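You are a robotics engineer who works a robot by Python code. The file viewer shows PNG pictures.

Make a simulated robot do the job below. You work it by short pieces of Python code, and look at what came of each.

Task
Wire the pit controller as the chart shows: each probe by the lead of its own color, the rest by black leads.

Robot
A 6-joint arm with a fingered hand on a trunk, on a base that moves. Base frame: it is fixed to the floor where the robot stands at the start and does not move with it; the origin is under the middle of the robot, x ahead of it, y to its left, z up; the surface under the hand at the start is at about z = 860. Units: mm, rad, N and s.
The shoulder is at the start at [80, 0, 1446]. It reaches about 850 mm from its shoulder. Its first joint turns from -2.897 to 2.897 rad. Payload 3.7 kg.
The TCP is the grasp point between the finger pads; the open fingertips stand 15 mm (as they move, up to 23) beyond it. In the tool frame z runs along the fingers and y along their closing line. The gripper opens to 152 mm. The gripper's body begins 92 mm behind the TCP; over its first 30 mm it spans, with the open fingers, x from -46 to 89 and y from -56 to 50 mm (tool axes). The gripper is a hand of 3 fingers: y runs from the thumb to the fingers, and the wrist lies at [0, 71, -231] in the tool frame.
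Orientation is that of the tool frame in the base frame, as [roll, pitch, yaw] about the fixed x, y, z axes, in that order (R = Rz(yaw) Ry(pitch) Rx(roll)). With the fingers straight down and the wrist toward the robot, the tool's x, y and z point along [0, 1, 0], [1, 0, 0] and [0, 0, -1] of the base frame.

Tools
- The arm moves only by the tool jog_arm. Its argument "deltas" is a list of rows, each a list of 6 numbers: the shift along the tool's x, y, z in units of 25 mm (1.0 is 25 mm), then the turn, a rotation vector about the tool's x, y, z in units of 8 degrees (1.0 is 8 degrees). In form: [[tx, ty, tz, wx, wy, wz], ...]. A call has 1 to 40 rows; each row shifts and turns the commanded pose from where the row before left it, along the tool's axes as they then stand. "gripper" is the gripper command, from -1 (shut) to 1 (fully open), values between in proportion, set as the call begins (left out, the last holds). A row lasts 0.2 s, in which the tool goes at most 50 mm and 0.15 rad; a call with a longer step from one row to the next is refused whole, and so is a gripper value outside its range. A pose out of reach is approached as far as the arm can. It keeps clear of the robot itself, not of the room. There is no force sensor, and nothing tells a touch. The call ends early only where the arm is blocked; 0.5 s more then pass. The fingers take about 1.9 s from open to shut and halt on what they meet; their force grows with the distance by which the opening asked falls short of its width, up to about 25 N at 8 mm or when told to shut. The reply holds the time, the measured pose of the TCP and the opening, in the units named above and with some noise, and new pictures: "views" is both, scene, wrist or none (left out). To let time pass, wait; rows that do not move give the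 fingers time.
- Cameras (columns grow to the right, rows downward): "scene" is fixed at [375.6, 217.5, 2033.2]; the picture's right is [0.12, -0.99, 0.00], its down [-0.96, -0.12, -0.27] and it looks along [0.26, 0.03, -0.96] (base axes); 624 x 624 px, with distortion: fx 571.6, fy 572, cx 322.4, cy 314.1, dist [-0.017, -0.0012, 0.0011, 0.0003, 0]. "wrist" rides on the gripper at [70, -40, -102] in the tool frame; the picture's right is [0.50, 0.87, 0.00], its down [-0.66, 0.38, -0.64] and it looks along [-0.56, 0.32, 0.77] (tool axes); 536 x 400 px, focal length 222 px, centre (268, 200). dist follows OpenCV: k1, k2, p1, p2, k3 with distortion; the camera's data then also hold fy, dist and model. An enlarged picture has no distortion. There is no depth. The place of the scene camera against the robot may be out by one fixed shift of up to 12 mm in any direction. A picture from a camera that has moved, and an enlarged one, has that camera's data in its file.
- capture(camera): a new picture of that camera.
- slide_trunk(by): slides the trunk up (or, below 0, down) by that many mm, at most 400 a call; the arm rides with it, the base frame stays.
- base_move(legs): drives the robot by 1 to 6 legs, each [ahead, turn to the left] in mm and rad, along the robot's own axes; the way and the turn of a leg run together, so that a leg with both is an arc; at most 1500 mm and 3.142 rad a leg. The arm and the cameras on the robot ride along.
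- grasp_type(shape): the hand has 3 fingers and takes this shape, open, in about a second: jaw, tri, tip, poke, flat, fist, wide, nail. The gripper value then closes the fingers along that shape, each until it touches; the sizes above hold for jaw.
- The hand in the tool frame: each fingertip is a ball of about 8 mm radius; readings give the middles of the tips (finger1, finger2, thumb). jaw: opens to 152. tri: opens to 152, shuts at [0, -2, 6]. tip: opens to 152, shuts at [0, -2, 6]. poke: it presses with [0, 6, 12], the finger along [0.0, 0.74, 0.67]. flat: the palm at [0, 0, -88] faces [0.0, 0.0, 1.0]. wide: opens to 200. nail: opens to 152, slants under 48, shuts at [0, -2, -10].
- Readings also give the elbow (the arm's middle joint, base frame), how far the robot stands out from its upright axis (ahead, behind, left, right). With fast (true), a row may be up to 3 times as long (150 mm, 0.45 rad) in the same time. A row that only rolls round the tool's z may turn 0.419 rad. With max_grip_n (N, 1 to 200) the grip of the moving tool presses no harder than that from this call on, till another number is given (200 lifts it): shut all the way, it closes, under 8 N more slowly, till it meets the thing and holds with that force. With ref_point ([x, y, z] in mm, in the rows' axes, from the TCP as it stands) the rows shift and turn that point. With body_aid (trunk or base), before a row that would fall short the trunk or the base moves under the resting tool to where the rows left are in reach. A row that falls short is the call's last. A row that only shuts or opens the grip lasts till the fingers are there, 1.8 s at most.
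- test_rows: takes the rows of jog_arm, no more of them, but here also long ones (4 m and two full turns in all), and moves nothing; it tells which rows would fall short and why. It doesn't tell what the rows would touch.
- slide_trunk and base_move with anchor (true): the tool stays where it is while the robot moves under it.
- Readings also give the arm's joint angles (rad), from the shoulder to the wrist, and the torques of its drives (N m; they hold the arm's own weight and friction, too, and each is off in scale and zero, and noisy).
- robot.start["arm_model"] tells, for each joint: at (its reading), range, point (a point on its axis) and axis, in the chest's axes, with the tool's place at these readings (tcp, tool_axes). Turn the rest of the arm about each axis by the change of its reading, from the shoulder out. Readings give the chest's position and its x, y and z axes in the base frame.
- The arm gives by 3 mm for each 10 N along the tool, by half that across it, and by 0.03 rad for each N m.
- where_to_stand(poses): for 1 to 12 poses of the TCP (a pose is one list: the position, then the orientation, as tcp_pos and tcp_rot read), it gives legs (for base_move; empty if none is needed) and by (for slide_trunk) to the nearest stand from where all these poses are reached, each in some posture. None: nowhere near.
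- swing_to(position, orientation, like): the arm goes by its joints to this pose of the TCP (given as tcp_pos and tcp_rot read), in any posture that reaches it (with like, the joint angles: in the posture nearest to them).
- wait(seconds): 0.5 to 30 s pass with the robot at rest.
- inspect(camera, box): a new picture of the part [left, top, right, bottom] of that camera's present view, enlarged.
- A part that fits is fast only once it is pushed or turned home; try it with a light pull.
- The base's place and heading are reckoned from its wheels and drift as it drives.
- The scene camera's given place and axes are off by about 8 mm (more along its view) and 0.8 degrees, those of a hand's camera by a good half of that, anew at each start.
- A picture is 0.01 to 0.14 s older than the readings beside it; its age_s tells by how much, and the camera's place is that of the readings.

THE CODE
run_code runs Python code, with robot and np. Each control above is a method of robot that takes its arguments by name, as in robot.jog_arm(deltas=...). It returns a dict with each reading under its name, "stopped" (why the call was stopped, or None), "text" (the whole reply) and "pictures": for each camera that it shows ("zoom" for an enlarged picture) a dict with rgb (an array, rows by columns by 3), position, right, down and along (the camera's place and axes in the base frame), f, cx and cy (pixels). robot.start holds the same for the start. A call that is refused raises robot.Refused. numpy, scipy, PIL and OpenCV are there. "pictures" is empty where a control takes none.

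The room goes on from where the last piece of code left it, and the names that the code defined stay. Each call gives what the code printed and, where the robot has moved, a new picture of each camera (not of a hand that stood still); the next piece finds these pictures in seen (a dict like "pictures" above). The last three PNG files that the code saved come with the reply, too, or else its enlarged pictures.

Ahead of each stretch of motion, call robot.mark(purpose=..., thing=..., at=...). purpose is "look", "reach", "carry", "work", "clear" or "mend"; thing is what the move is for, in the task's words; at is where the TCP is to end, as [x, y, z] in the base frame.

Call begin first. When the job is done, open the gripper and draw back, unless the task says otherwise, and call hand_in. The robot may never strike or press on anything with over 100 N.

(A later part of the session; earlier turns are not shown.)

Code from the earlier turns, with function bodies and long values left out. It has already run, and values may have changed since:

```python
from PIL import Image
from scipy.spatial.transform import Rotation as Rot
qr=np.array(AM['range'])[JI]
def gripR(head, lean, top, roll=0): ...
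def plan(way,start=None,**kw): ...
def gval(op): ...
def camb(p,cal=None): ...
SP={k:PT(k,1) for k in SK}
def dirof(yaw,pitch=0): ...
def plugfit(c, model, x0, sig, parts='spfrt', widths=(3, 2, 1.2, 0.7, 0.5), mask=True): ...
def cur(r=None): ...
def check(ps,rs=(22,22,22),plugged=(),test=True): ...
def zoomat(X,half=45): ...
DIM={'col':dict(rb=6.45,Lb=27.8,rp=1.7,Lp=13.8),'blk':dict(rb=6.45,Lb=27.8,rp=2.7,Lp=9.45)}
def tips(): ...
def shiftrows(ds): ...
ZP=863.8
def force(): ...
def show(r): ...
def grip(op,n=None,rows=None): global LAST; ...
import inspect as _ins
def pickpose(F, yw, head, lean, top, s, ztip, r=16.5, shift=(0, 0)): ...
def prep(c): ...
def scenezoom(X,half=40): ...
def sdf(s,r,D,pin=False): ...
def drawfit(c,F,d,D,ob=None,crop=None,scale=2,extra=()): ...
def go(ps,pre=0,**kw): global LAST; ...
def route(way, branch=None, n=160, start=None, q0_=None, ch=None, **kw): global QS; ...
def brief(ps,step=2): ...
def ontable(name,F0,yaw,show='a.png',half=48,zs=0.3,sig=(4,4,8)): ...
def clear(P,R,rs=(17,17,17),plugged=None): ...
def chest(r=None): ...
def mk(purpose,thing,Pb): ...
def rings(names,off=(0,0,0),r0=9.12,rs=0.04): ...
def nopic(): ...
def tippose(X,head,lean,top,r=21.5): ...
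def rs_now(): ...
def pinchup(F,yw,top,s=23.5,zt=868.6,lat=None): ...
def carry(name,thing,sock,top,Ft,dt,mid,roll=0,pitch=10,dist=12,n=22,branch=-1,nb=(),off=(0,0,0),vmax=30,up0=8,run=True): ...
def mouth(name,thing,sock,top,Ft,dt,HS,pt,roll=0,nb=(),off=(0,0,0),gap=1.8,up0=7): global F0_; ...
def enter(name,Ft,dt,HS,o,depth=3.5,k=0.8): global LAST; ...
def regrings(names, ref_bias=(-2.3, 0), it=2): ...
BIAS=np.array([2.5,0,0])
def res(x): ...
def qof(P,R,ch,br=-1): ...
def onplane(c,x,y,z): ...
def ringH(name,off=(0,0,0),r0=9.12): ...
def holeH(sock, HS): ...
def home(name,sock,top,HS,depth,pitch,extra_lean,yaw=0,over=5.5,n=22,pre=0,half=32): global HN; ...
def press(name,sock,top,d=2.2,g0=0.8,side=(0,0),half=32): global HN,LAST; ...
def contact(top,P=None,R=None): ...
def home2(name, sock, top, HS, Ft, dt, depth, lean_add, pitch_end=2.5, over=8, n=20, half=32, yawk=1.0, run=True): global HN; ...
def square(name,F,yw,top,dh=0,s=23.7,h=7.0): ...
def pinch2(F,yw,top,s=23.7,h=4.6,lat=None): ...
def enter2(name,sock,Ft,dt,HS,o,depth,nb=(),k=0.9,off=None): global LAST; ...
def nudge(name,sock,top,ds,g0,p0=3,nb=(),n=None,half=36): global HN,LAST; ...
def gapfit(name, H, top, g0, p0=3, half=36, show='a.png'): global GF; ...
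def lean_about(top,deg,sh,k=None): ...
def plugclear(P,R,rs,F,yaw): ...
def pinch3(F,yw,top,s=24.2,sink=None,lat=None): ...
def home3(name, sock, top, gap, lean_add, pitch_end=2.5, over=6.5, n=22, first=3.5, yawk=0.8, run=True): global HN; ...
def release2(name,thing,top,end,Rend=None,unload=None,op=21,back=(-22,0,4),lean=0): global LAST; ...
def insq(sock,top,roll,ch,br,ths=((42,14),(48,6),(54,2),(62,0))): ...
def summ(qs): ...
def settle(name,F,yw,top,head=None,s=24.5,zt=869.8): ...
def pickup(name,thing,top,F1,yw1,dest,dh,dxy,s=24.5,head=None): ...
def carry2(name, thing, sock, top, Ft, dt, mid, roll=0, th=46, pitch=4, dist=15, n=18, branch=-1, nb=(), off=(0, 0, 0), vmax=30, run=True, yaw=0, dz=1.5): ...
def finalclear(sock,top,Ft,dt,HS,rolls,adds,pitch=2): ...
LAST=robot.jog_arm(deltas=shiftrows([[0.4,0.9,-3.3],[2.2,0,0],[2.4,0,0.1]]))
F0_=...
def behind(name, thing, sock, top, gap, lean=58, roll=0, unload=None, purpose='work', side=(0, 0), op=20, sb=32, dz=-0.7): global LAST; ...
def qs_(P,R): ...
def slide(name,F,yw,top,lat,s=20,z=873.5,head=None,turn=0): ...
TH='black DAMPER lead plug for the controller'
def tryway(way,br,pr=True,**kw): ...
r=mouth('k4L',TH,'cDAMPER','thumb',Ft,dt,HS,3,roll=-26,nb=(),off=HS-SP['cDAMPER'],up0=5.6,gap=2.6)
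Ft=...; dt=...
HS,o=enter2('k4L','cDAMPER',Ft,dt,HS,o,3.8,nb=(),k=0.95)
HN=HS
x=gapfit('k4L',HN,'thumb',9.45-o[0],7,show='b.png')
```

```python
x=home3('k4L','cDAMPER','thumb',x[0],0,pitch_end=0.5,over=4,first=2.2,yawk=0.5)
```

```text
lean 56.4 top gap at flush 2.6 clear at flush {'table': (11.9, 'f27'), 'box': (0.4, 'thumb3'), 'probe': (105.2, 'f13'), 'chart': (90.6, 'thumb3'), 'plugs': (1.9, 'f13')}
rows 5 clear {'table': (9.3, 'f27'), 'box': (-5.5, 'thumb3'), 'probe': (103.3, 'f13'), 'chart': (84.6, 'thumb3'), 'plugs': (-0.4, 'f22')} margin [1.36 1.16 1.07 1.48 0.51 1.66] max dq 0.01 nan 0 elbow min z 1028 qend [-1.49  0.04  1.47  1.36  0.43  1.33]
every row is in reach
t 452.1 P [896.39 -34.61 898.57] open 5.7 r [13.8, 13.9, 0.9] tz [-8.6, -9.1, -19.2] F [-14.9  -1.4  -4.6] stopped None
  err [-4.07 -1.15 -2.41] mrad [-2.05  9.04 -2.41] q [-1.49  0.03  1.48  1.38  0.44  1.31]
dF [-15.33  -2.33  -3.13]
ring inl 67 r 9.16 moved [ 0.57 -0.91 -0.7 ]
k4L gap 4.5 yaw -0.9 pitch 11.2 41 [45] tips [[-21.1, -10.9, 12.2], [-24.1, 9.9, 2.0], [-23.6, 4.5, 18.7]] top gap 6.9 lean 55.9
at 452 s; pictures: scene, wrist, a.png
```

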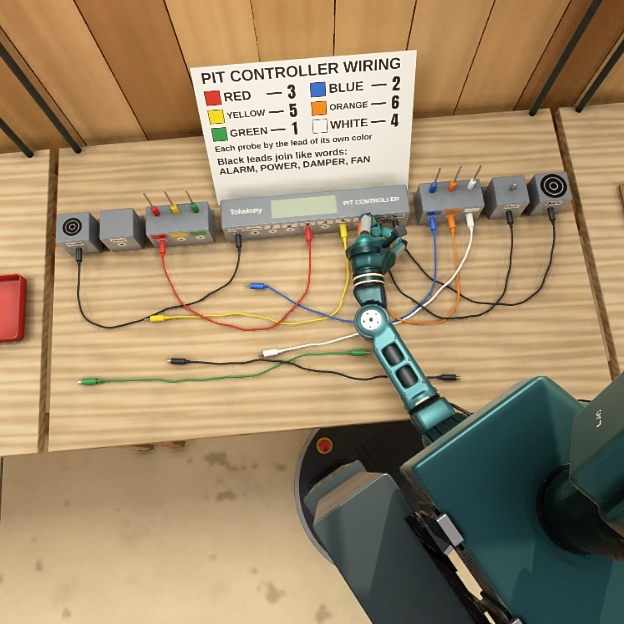

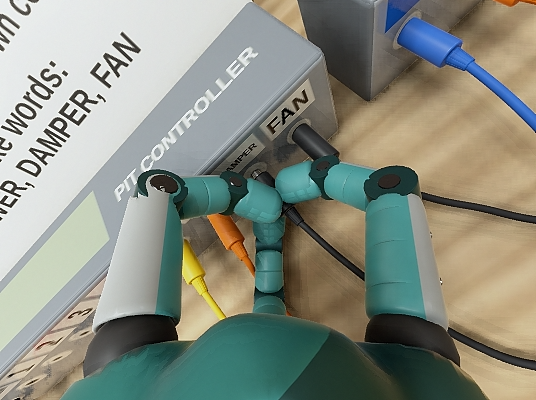

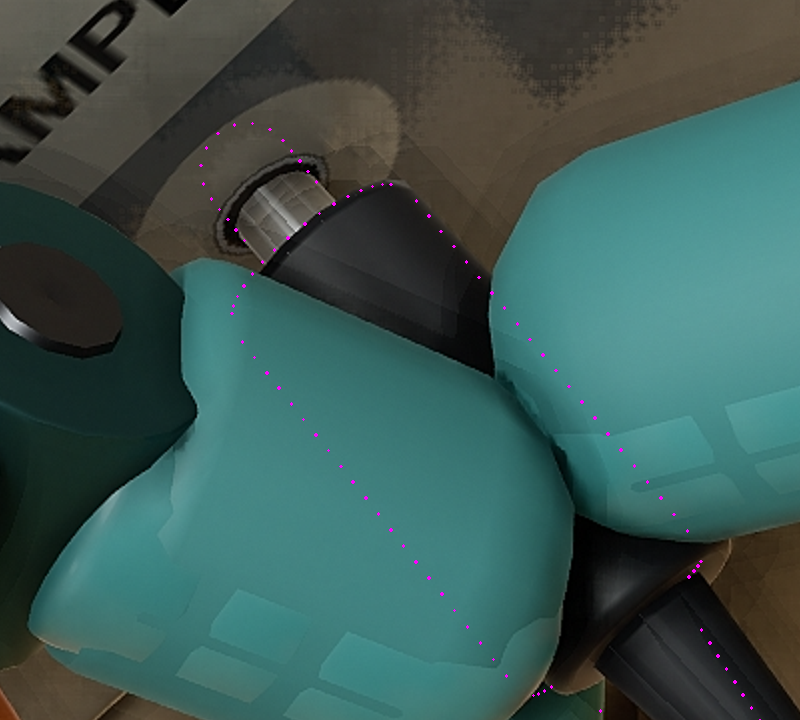

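```python
P,R=cur(); off=HN-SP['cDAMPER']+BIAS
for dz in (0,2,4):
    print(dz,[plugclear(P-off+[0,0,dz],R,rs_now(),SP[s],0) for s in ('c6','cFAN')])
cs=scenezoom(SP['cDAMPER']+[-20,0,10],40); Image.fromarray(cs['rgb']).resize((900,900),Image.BICUBIC).save('a.png')
cz=camb(zoomat(SP['cDAMPER']+[-25,10,0],95)); Image.fromarray(cz['rgb']).resize((1072,800),Image.BICUBIC).save('b.png')
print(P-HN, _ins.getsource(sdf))
```

```text
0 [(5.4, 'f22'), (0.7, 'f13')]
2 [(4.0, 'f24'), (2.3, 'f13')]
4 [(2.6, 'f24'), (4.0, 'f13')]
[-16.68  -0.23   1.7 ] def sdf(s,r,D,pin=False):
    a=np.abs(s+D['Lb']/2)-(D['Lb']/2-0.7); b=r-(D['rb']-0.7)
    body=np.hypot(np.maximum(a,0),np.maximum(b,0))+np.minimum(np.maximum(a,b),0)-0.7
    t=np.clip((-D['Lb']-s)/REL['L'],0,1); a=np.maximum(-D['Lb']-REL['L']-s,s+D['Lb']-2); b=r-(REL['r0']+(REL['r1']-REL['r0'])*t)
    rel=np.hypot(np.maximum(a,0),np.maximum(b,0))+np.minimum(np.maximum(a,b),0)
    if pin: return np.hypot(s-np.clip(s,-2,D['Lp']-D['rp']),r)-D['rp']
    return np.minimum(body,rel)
at 452 s; pictures: a.png, b.png
```

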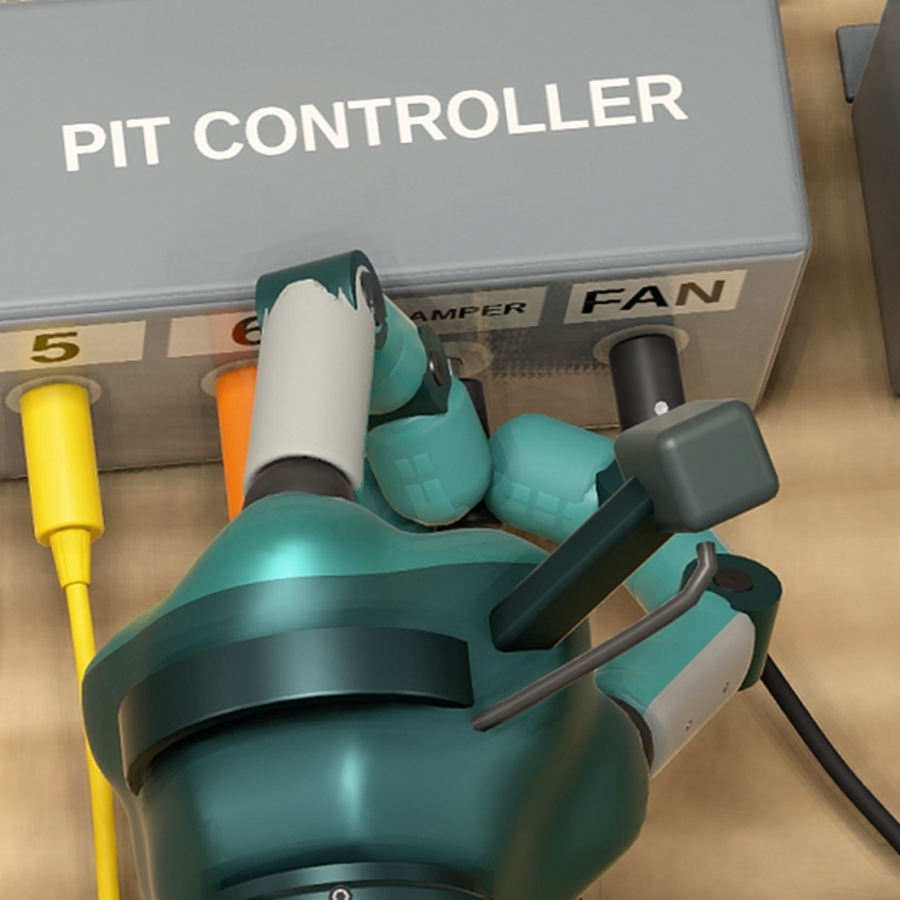

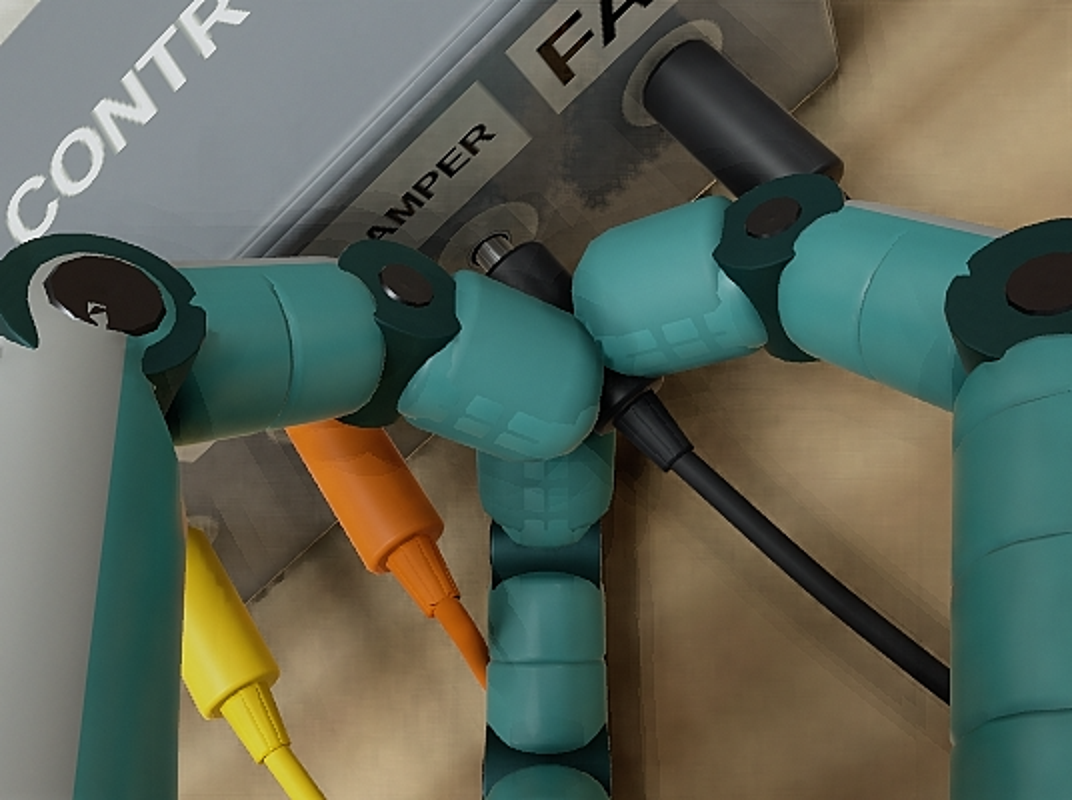

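```python
x=nudge('k4L','cDAMPER','thumb',[[-0.8,0.7,2.0],[0,0.6,2.0]],3,6)
P,R=cur(); print(P-HN)
```

```text
t 452.9 P [898.11 -35.17 899.67] open 5.3 r [13.8, 13.9, 0.9] tz [-8.6, -9.1, -19.2] F [-14.   -1.7  -7.8] stopped None
dF [-14.37  -2.6   -6.4 ]
ring inl 64 r 9.02 moved [ 2.35 -0.53  0.42]
k4L gap 5.0 yaw 2.8 pitch 5.2 43 [46] tips [[-21.5, -9.4, 10.1], [-22.1, 11.8, -0.5], [-23.7, 6.4, 16.4]] top gap 6.0 lean 55.8
[-15.81  -0.25   2.38]
at 453 s; pictures: scene, wrist, a.png
```

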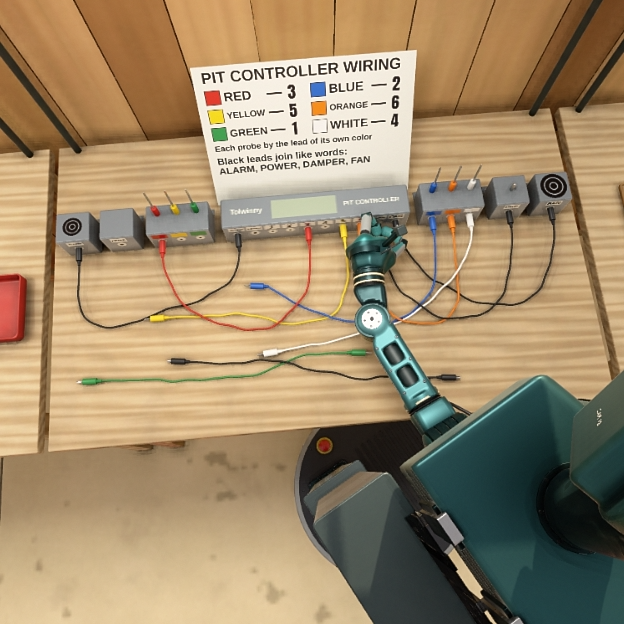

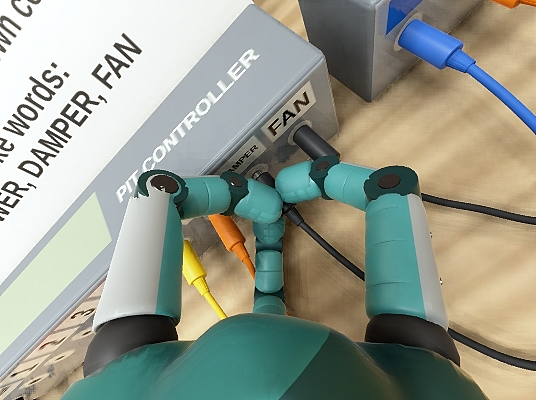

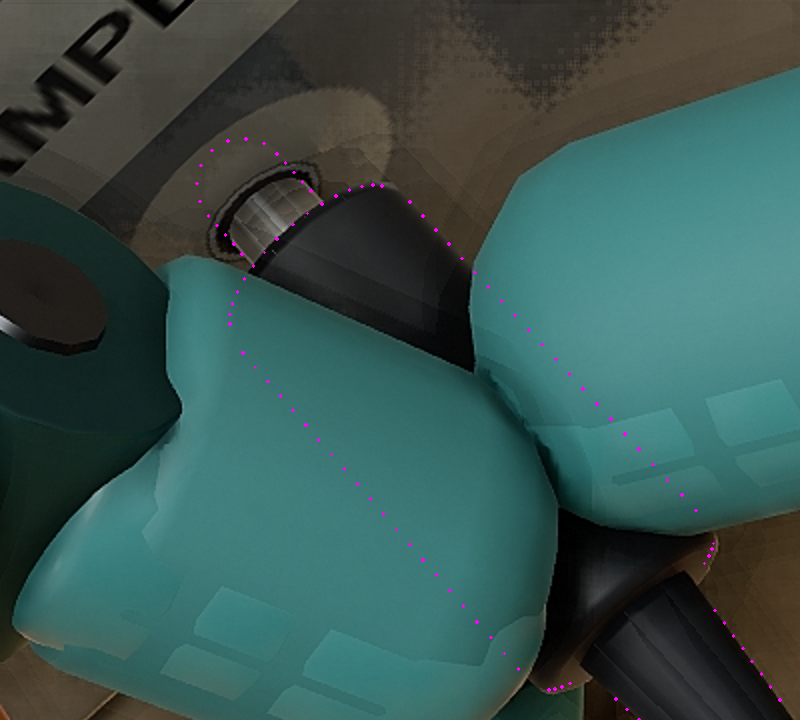

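```python
def behind(name,thing,sock,top,gap,lean=58,roll=0,unload=None,purpose='work',side=None,op=20,sb=32.5,dz=-0.7):
    # let go of a half-seated plug and bring the nails round its boot, just behind the shoulder
    global LAST
    dF=force()-F0_; unload=-0.4*dF[0] if unload is None else unload; side=0.4*dF[1:] if side is None else side
    mk(purpose,thing,HN+[-30,0,0])
    LAST=robot.jog_arm(deltas=shiftrows([[-unload,side[0],side[1]]])); dF=force()-F0_; print('unload',round(unload,1),'dF',dF)
    H=holeH(sock,HN-[1.5,0,0]); P,R=cur(); Pe=H+[-(gap+sb)+0.33*min(0,dF[0]+1.5),-0.07*roll,dz]; Re=gripR(0,lean,top,roll)
    Rm=Rot.from_rotvec(0.25*Rot.from_matrix(Re@R.T).as_rotvec()).as_matrix()@R
    ps=plan([(P+0.55*(Pe-P)+[0,0,1],Rm),(Pe,Re)],vmax=8,wmax=0.08,v0=3,v1=3,acc=3); brief(ps,1)
    if check(ps,(18,18,18)): go(ps,gripper=gval(op),max_grip_n=200)
    return H
HN=behind('k4L',TH,'cDAMPER','thumb',4.8,57,-17,purpose='work')
HN=rings(['cDAMPER'],HN-SP['cDAMPER']); x=gapfit('k4L',HN,'thumb',5,4); P,R=cur(); print('tcp-hole',P-HN,'dF',force()-F0_)
```

```text
unload 5.7 dF [-2.37 -1.1  -4.58]
ring inl 64 r 9.06 moved [ 1.13  0.13 -0.2 ]
[(897, -35, 899, 56), (894, -35, 899, 56), (888, -34, 899, 56), (881, -34, 898, 57), (877, -34, 897, 58), (876, -34, 896, 59)]
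rows 5 clear {'table': (10.2, 'f27'), 'box': (-10.4, 'thumb3'), 'probe': (102.1, 'f13'), 'chart': (79.8, 'thumb3'), 'plugs': (-0.4, 'f13')} margin [1.37 1.08 1.03 1.47 0.52 1.17] max dq 0.18 nan 0 elbow min z 1025 qend [-1.47 -0.07  1.52  1.01  0.43  1.83]
every row is in reach
t 454.9 P [876.18 -33.23 897.7 ] open 20.9 r [18.5, 20.0, 17.9] tz [-9.6, -9.3, -9.9] F [ 1.4 -0.2 -0.4] stopped None
  err [0.22 0.37 1.31] mrad [-1.4  -7.92  0.15] q [-1.47 -0.07  1.52  0.99  0.44  1.85]
rings [('cDAMPER', 120)] off [0.24 2.31 0.11 0.  ] sd [0.48 0.26 0.5  8.  ] radii [9.12]
k4L gap 3.6 yaw 5.3 pitch 0.8 22 [34] tips [[-47.7, -10.9, 3.5], [-45.3, 20.5, -7.5], [-31.2, 9.7, 20.4]] top gap 16.6 lean 59.1
tcp-hole [-37.1    0.82   0.51] dF [ 0.95 -1.16  0.99]
at 455 s; pictures: scene, wrist, a.png
```

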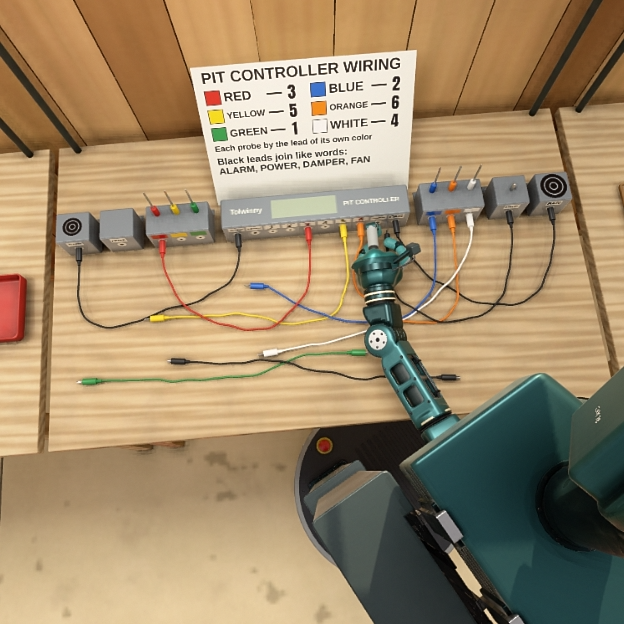

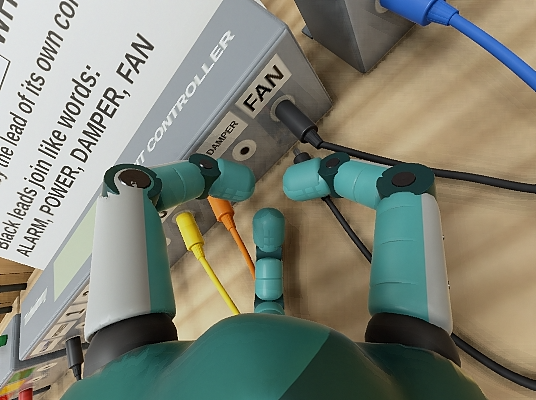

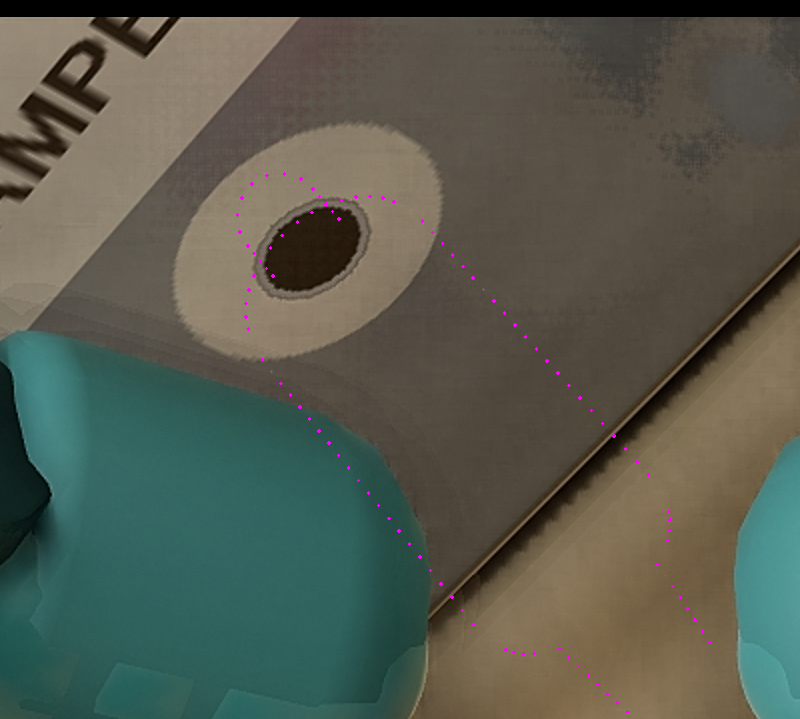

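```python
cz=camb(zoomat(np.array([880,-40,864.]),70)); Image.fromarray(cz['rgb']).resize((1072,800),Image.BICUBIC).save('a.png')
cs=scenezoom(np.array([870,-45,864.]),50); Image.fromarray(cs['rgb']).resize((900,900),Image.BICUBIC).save('b.png')
P,R=cur(); cw=camb(robot.capture(camera='wrist')['pictures']['wrist'])
def backp(c,px,z):
    w=c['along']+(px[0]-c['cx'])/c['f']*c['right']+(px[1]-c['cy'])/c['f']*c['down']; return c['position']+w*(z-c['position'][2])/w[2]
print(backp(cw,(297,152),864),backp(cw,(326,198),862),backp(cw,(370,258),860))
```

```text
[904.33 -56.85 864.  ] [862.04 -51.97 862.  ] [816.07 -49.82 860.  ]
at 455 s; pictures: a.png, b.png
```

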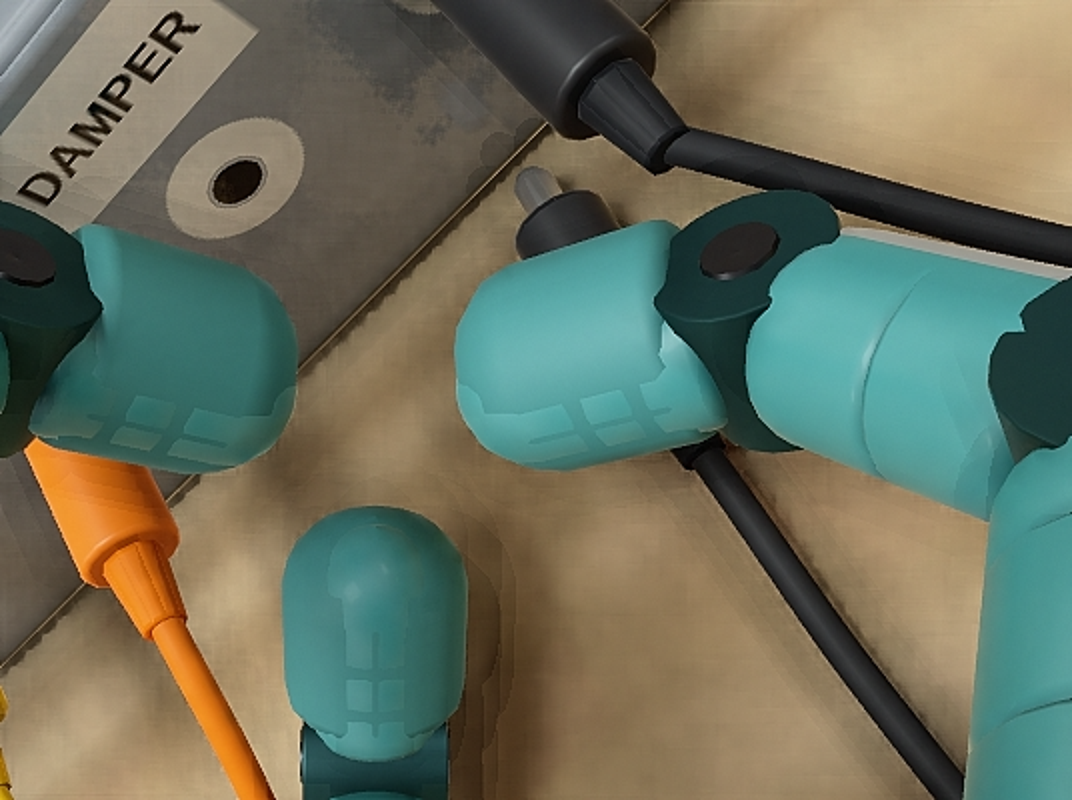

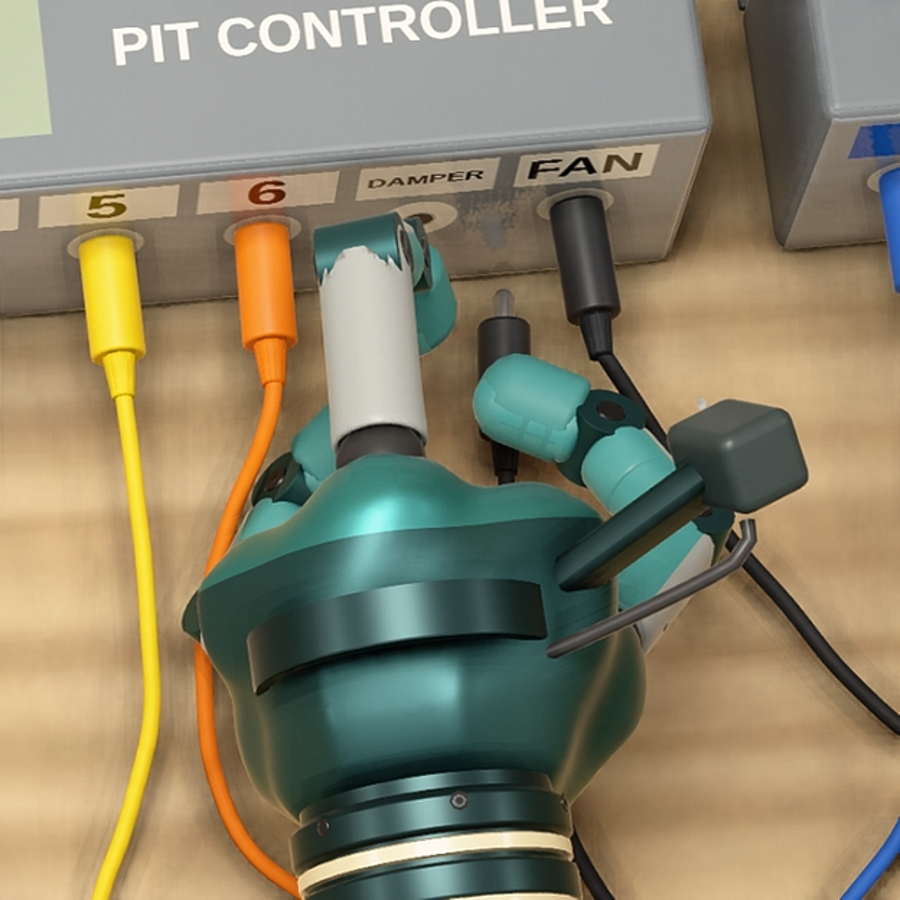

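```python
F,yw=ontable('k4L',np.array([895,-56,ZP]),-5,sig=(4,4,6),show='a.png'); print(F,yw)
C0,Rc=chest()
for lean in (30,35):
  for head in (-20,-12,-5):
    X=F-44*dirof(yw); X[2]=869.5; Pp,Rp=tippose(X,head,lean,'thumb',r=16); off=HN-SP['cDAMPER']+BIAS
    print(lean,head,np.round(Pp),clear(Pp-off*[1,1,0],Rp,(16,16,16),['c6','cFAN']),qs_(Pp,Rp))
for head in (-10,0,10,20):
    Pp,Rp=pickpose(np.array([815,-55,ZP]),head,head,30,'thumb',25,869.5); print(head,qs_(Pp,Rp))
print(qr.T)
```

```text
k4L sil [897.51 -62.     9.56 863.78] [128] [37] edge [897.69 -61.89   8.75 863.78] 16 12
[897.69 -61.89 863.78] 8.75393384084862
30 -20 [865. -73. 865.] {'table': (0.8, 'f13'), 'box': (7.6, 'thumb7'), 'probe': (75.8, 'thumb7'), 'chart': (97.7, 'thumb7'), 'plugs': (-7.0, 'thumb3')} [array([-1.4 ,  0.06,  1.64, -0.94, -0.83, -2.12]), array([-1.4 ,  0.06,  1.64,  2.2 ,  0.83,  1.02])]
30 -12 [866. -71. 865.] {'table': (0.8, 'f13'), 'box': (5.9, 'thumb7'), 'probe': (78.8, 'thumb7'), 'chart': (96.1, 'thumb7'), 'plugs': (-11.9, 'thumb3')} [array([-1.34,  0.02,  1.68, -0.77, -0.68, -2.32]), array([-1.34,  0.02,  1.68,  2.37,  0.68,  0.82])]
30 -5 [866. -70. 865.] {'table': (0.8, 'f13'), 'box': (5.2, 'thumb7'), 'probe': (82.2, 'thumb7'), 'chart': (95.3, 'thumb7'), 'plugs': (-15.4, 'thumb3')} [array([-1.28,  0.  ,  1.71, -0.54, -0.57, -2.57]), array([-1.28,  0.  ,  1.71,  2.6 ,  0.57,  0.57])]
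35 -20 [866. -73. 866.] {'table': (-0.2, 'f13'), 'box': (12.8, 'thumb7'), 'probe': (80.9, 'thumb7'), 'chart': (103.0, 'thumb7'), 'plugs': (-7.6, 'thumb3')} [array([-1.43,  0.03,  1.62, -1.11, -0.79, -1.97]), array([-1.43,  0.03,  1.62,  2.04,  0.79,  1.17])]
35 -12 [866. -71. 866.] {'table': (-0.2, 'f13'), 'box': (11.4, 'thumb7'), 'probe': (83.4, 'thumb7'), 'chart': (101.6, 'thumb7'), 'plugs': (-11.9, 'thumb3')} [array([-1.36, -0.01,  1.67, -0.96, -0.61, -2.14]), array([-1.36, -0.01,  1.67,  2.19,  0.61,  1.  ])]
35 -5 [866. -70. 866.] {'table': (-0.2, 'f13'), 'box': (10.8, 'thumb7'), 'probe': (86.2, 'thumb7'), 'chart': (100.9, 'thumb7'), 'plugs': (-13.0, 'thumb3')} [array([-1.29, -0.03,  1.69, -0.72, -0.47, -2.39]), array([-1.29, -0.03,  1.69,  2.42,  0.47,  0.75])]
-10 [array([-1.46, -0.14,  1.87, -0.83, -0.75, -2.25]), array([-1.46, -0.14,  1.87,  2.31,  0.75,  0.89])]
0 [array([-1.33, -0.18,  1.9 , -0.49, -0.57, -2.63]), array([-1.33, -0.18,  1.9 ,  2.66,  0.57,  0.51])]
10 []
20 [array([-1.06, -0.17,  1.9 ,  0.61, -0.61,  2.5 ]), array([-1.06, -0.17,  1.9 , -2.53,  0.61, -0.64])]
[[-2.86 -1.15  0.03 -2.86 -2.01 -3.  ]
 [ 2.86  2.16  2.57  2.86  0.96  3.  ]]
at 455 s; pictures: a.png
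```

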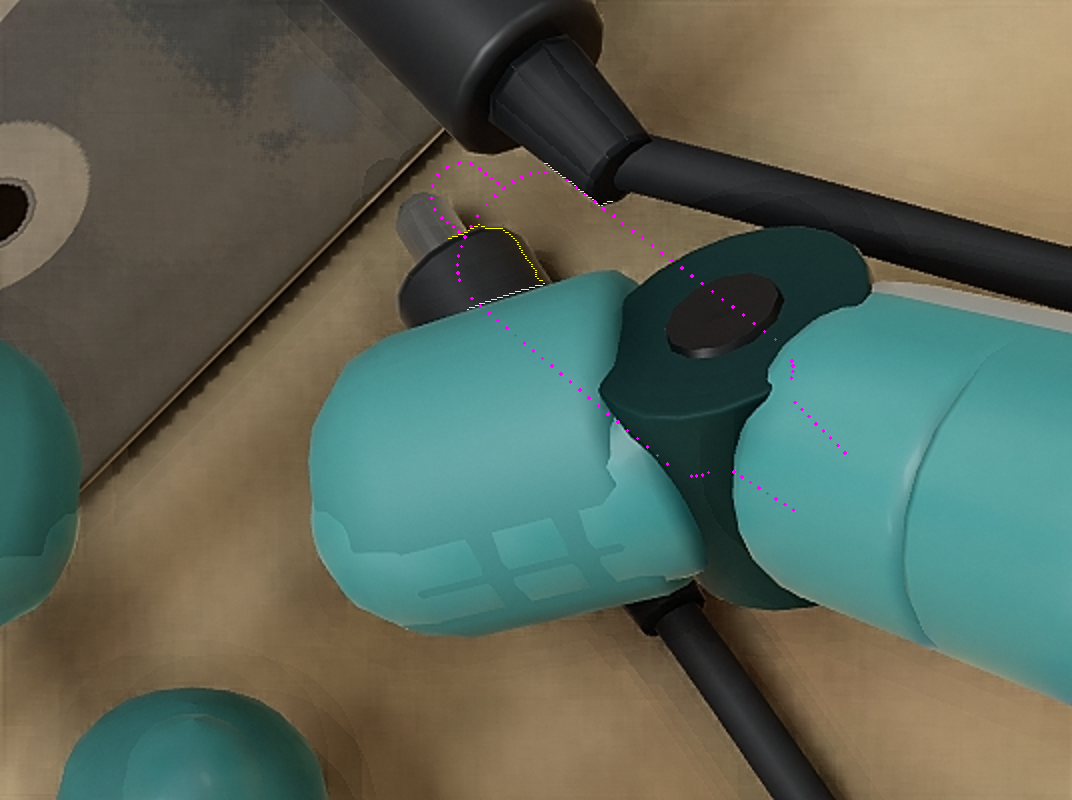

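```python
c=prep(camb(zoomat(np.array([880,-55,864.]),48))); m=lambda x,i=0:(np.array([x[0],x[1],x[3]]),dirof(x[2]),DIM['blk'])
x2,i2=plugfit(c,m,np.array([895,-55.8,-6,ZP]),[1.5,1.5,3,0.3],widths=(1.,.7,.5),parts='sfrt'); print(x2,i2['n'],i2['inl']); drawfit(c,*m(x2)).save('a.png')
F,yw=np.array([x2[0],x2[1],x2[3]]),x2[2]
for lean in (30,34):
  for head in (-8,-4,0,4):
   for s in (43,46):
    X=F-s*dirof(yw); X[2]=869.5; Pp,Rp=tippose(X,head,lean,'thumb',r=16)
    cl=clear(Pp-off*[1,1,0],Rp,(16,16,16),['c6','cFAN']); print(lean,head,s,np.round(Pp),cl['table'],cl['box'],cl['plugs'],[q[3:] for q in qs_(Pp,Rp) if q[4]>0])
```

```text
[894.97 -55.72  -3.79 863.79] 9 7
30 -8 43 [864. -55. 865.] (0.8, 'f13') (7.6, 'thumb7') (-3.7, 'thumb3') [array([2.43, 0.65, 0.76])]
30 -8 46 [861. -54. 865.] (0.8, 'f13') (10.6, 'thumb7') (-3.5, 'thumb3') [array([2.43, 0.65, 0.76])]
30 -4 43 [864. -54. 865.] (0.8, 'f13') (7.3, 'thumb7') (-1.2, 'thumb3') [array([2.56, 0.59, 0.61])]
30 -4 46 [861. -54. 865.] (0.8, 'f13') (10.3, 'thumb7') (-1.0, 'thumb3') [array([2.56, 0.59, 0.62])]
30 0 43 [864. -53. 865.] (0.8, 'f13') (7.2, 'thumb7') (1.3, 'thumb3') [array([2.73, 0.54, 0.44])]
30 0 46 [861. -53. 865.] (0.8, 'f13') (10.2, 'thumb7') (1.6, 'thumb3') [array([2.72, 0.54, 0.44])]
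30 4 43 [864. -52. 865.] (0.8, 'f13') (7.3, 'thumb7') (3.9, 'thumb3') []
30 4 46 [861. -52. 865.] (0.8, 'f13') (10.3, 'thumb7') (4.1, 'thumb3') []
34 -8 43 [864. -55. 866.] (0.0, 'f23') (12.0, 'thumb7') (-3.4, 'thumb3') [array([2.28, 0.58, 0.9 ])]
34 -8 46 [861. -54. 866.] (0.0, 'f23') (15.0, 'thumb7') (-2.6, 'thumb3') [array([2.28, 0.59, 0.9 ])]
34 -4 43 [864. -54. 866.] (0.0, 'f23') (11.7, 'thumb7') (-1.0, 'thumb3') [array([2.42, 0.51, 0.75])]
34 -4 46 [861. -54. 866.] (0.0, 'f23') (14.7, 'thumb7') (-0.4, 'thumb3') [array([2.42, 0.51, 0.76])]
34 0 43 [864. -53. 866.] (0.0, 'f23') (11.6, 'thumb7') (1.4, 'thumb3') [array([2.61, 0.44, 0.56])]
34 0 46 [861. -53. 866.] (0.0, 'f23') (14.6, 'thumb7') (1.9, 'thumb3') [array([2.6 , 0.45, 0.56])]
34 4 43 [864. -52. 866.] (0.0, 'f23') (11.7, 'thumb7') (3.8, 'thumb3') [array([2.85, 0.4 , 0.3 ])]
34 4 46 [861. -52. 866.] (0.0, 'f23') (14.7, 'thumb7') (4.3, 'thumb3') [array([2.84, 0.4 , 0.31])]
at 455 s; pictures: a.png
```

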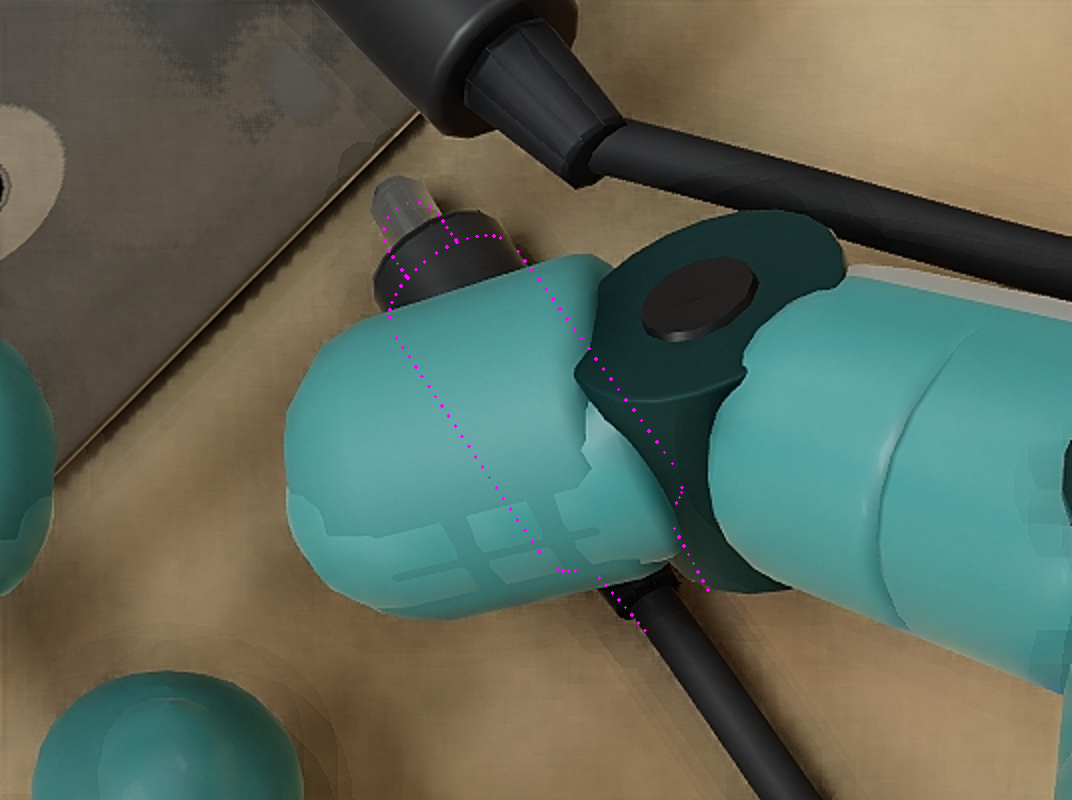

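```python
F,yw=np.array([897.5,-56,863.8]),-5.
X=F-43*dirof(yw)+[0,2.5,0]; X[2]=869.5; Pp,Rp=tippose(X,0,32,'thumb',r=16); print(Pp)
ps=route([(np.array([864,-40,890.]),None),(Pp+[-3,1,8],Rp)],branch={1:1},vmax=10,wmax=0.11,v0=4,v1=3,acc=4); brief(ps,1)
if check(ps,(16.5,)*3,plugged=['c6','cFAN']):
    mk('mend',TH,Pp); go(ps,gripper=gval(16))
    cz=camb(zoomat(np.array([860,-60,868.]),110)); Image.fromarray(cz['rgb']).resize((1072,800),Image.BICUBIC).save('a.png')
    cs=scenezoom(np.array([860,-55,864.]),55); Image.fromarray(cs['rgb']).resize((900,900),Image.BICUBIC).save('b.png')
    F,yw=ontable('k4L',F,yw,sig=(2,2,4),show='c.png'); print(F,yw)
```

```text
[866.64 -49.75 865.43]
[(876, -33, 898, 59), (872, -35, 896, 57), (867, -37, 894, 53), (864, -40, 891, 48), (864, -42, 887, 43), (864, -45, 881, 38), (864, -47, 877, 34), (864, -49, 873, 32)]
rows 7 clear {'table': (8.3, 'f13'), 'box': (7.4, 'thumb7'), 'probe': (92.4, 'cam'), 'chart': (97.1, 'thumb7'), 'plugs': (8.2, 'thumb2')} margin [1.38 1.08 0.82 0.19 0.44 1.15] max dq 0.29 nan 0 elbow min z 1025 qend [-1.3  -0.02  1.74  2.67  0.52  0.49]
every row is in reach
t 456.6 P [863.44 -48.7  875.64] open 15.4 r [15.7, 16.2, 15.8] tz [-10.0, -10.0, -9.8] F [ 1.4 -0.3 -1.4] stopped None
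  err [-0.2   0.05  2.21] mrad [ 1.41 -0.44 -4.43] q [-1.31 -0.02  1.75  2.66  0.53  0.5 ]
k4L sil [902.66 -54.57  -3.02 863.37] [388] [132] edge [902.41 -55.16  -4.93 863.15] 48 40
[902.41 -55.16 863.15] -4.927339281372567
at 457 s; pictures: scene, wrist, a.png, b.png, c.png
```

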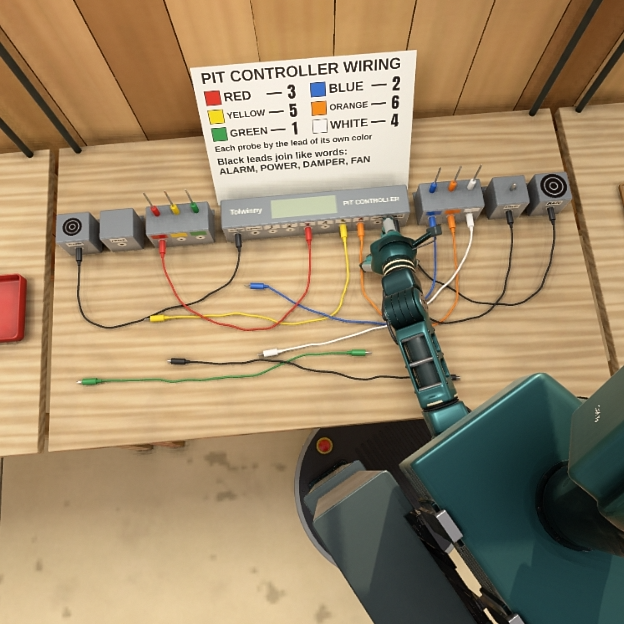

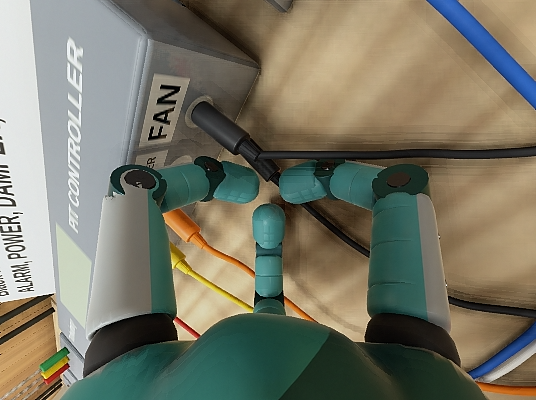

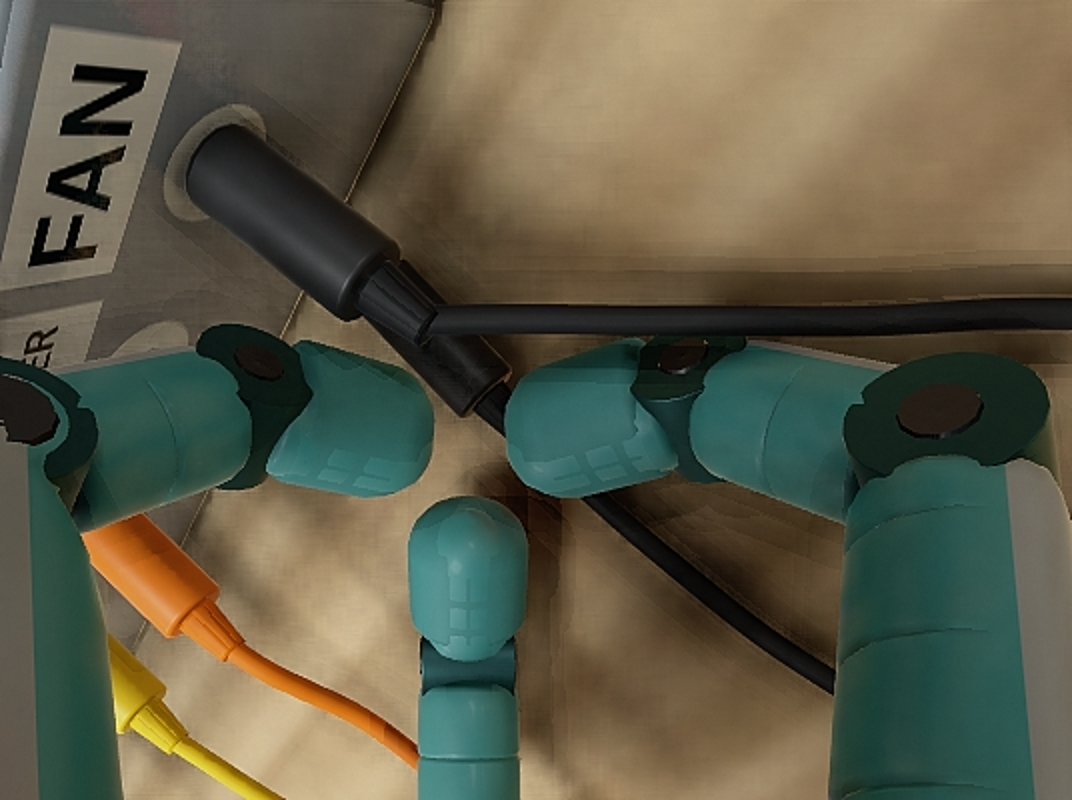

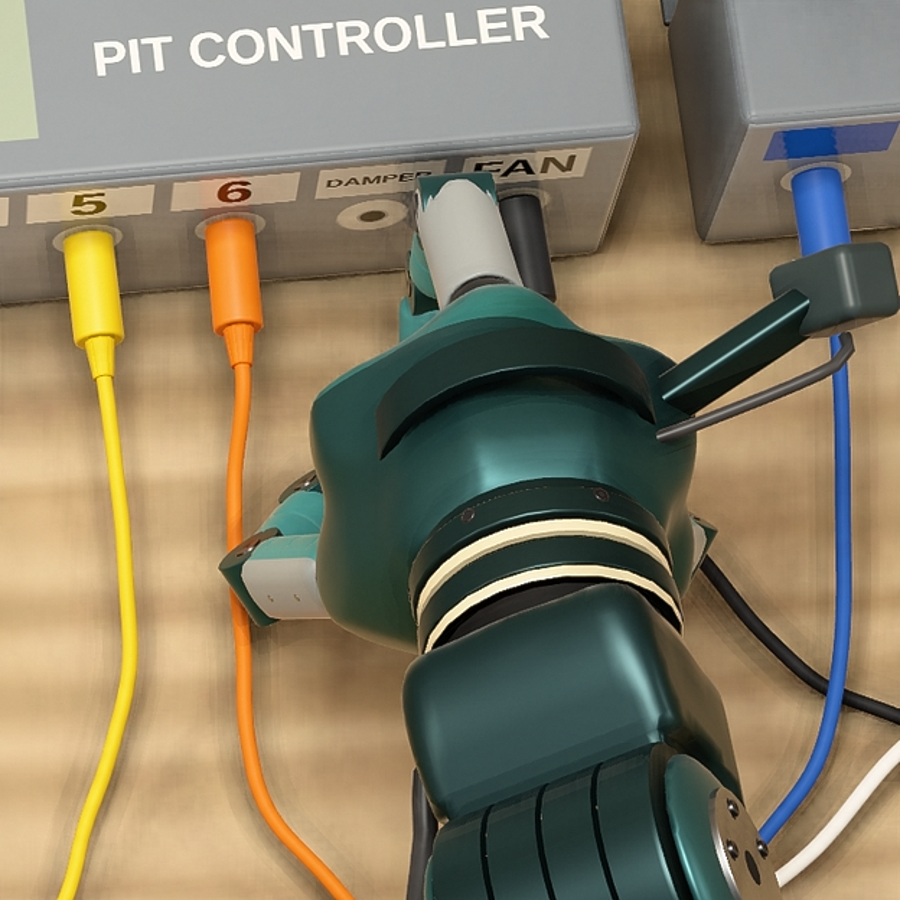

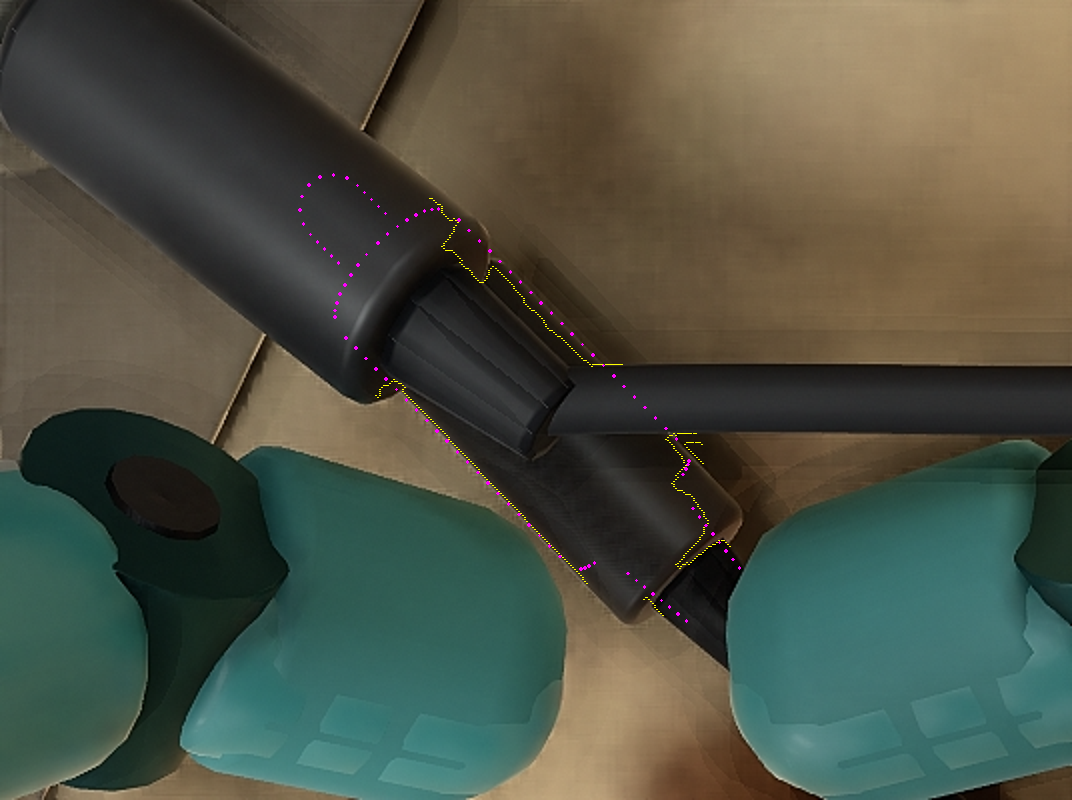

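```python
P,R=cur(); tgt=np.array([866.6,-50.8,865.8]); d=tgt-P; print(d)
LAST=robot.jog_arm(deltas=shiftrows([d*[0.5,0.6,0.4],d*[0.35,0.3,0.35],d*[0.15,0.1,0.25]])); show(LAST); print(tips())
pc=tips()[:2].mean(0); sink=pc[2]-866.9; print('sink',sink)
grip(0,5,shiftrows([[0,0,-sink*0.7],[0,0,-sink*0.3],[0,0,0],[0,0,0]])); print(tips())
cz=camb(zoomat(np.array([868,-53,864.]),55)); Image.fromarray(cz['rgb']).resize((1072,800),Image.BICUBIC).save('a.png')
```

```text
[ 3.16 -2.1  -9.84]
t 457.7 P [867.44 -49.9  866.21] open 15.4 r [15.7, 16.2, 15.8] tz [-10.0, -10.0, -9.8] F [ 0.2 -1.4  2.7] stopped None
[[855.63 -63.55 870.63]
 [855.5  -35.75 870.49]
 [875.62 -49.84 882.91]]
sink 3.662367814537788
t 458.7 P [867.2  -49.89 866.38] open 8.2 r [13.1, 10.0, 13.2] tz [-10.7, -8.4, -10.9] F [-0.3 -3.1  7.8] stopped None
[[856.03 -61.22 872.06]
 [857.93 -41.63 870.42]
 [872.55 -49.75 882.65]]
at 459 s; pictures: scene, wrist, a.png
```

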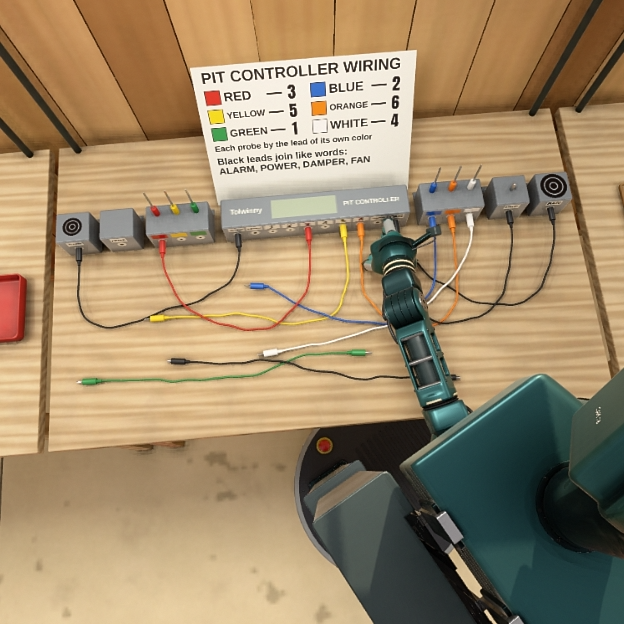

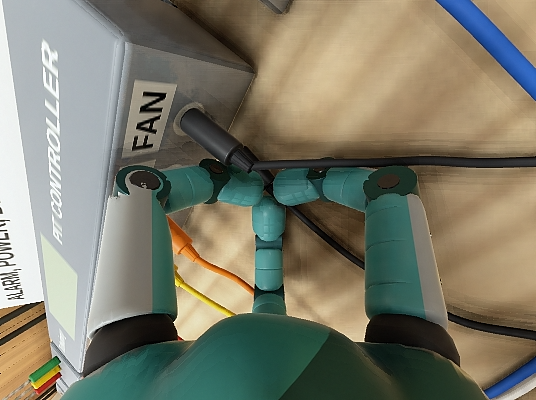

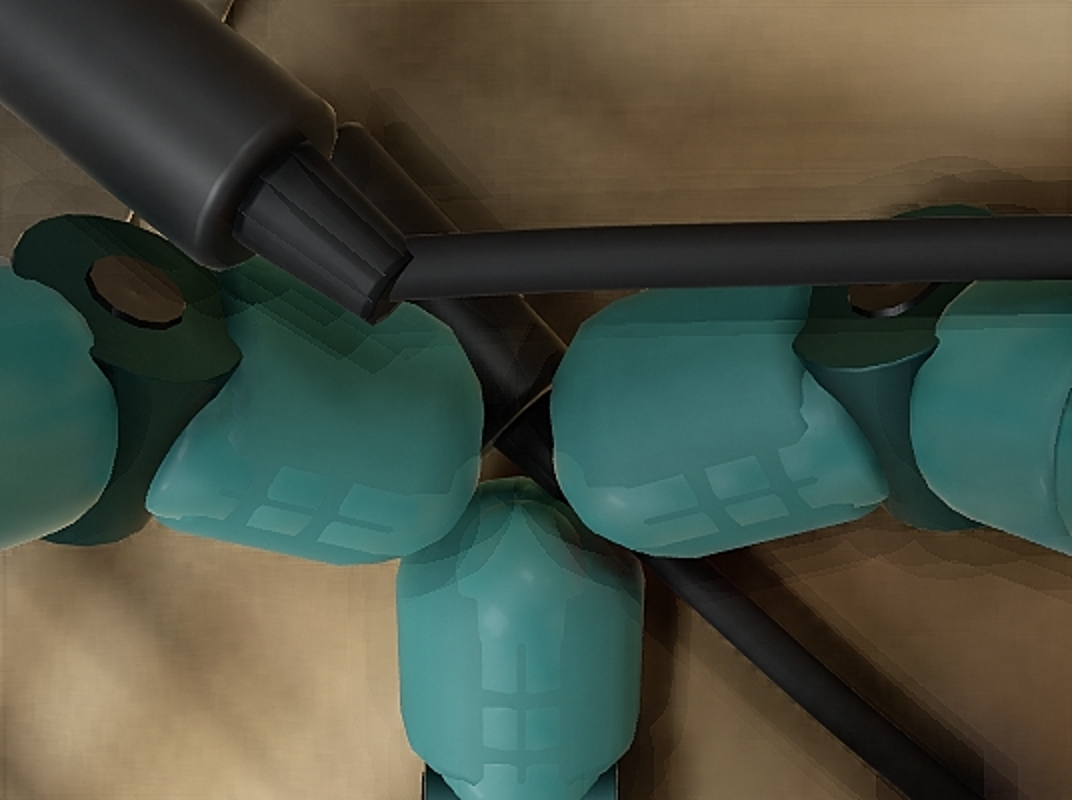

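```python
LAST=robot.jog_arm(deltas=shiftrows([[-1,0.3,4],[-4,0.5,1.6],[-7,0.7,0.3],[-8,0.8,0]])); show(LAST); print(tips())
cz=camb(zoomat(np.array([855,-52,864.]),55)); Image.fromarray(cz['rgb']).resize((1072,800),Image.BICUBIC).save('a.png')
```

```text
t 460.0 P [846.19 -47.16 868.04] open 6.5 r [11.1, 10.0, 11.3] tz [-10.9, -8.4, -11.7] F [-0.1  0.   0.4] stopped None
[[835.94 -56.93 874.47]
 [836.93 -38.93 872.13]
 [849.52 -47.51 883.96]]
at 460 s; pictures: scene, wrist, a.png
```

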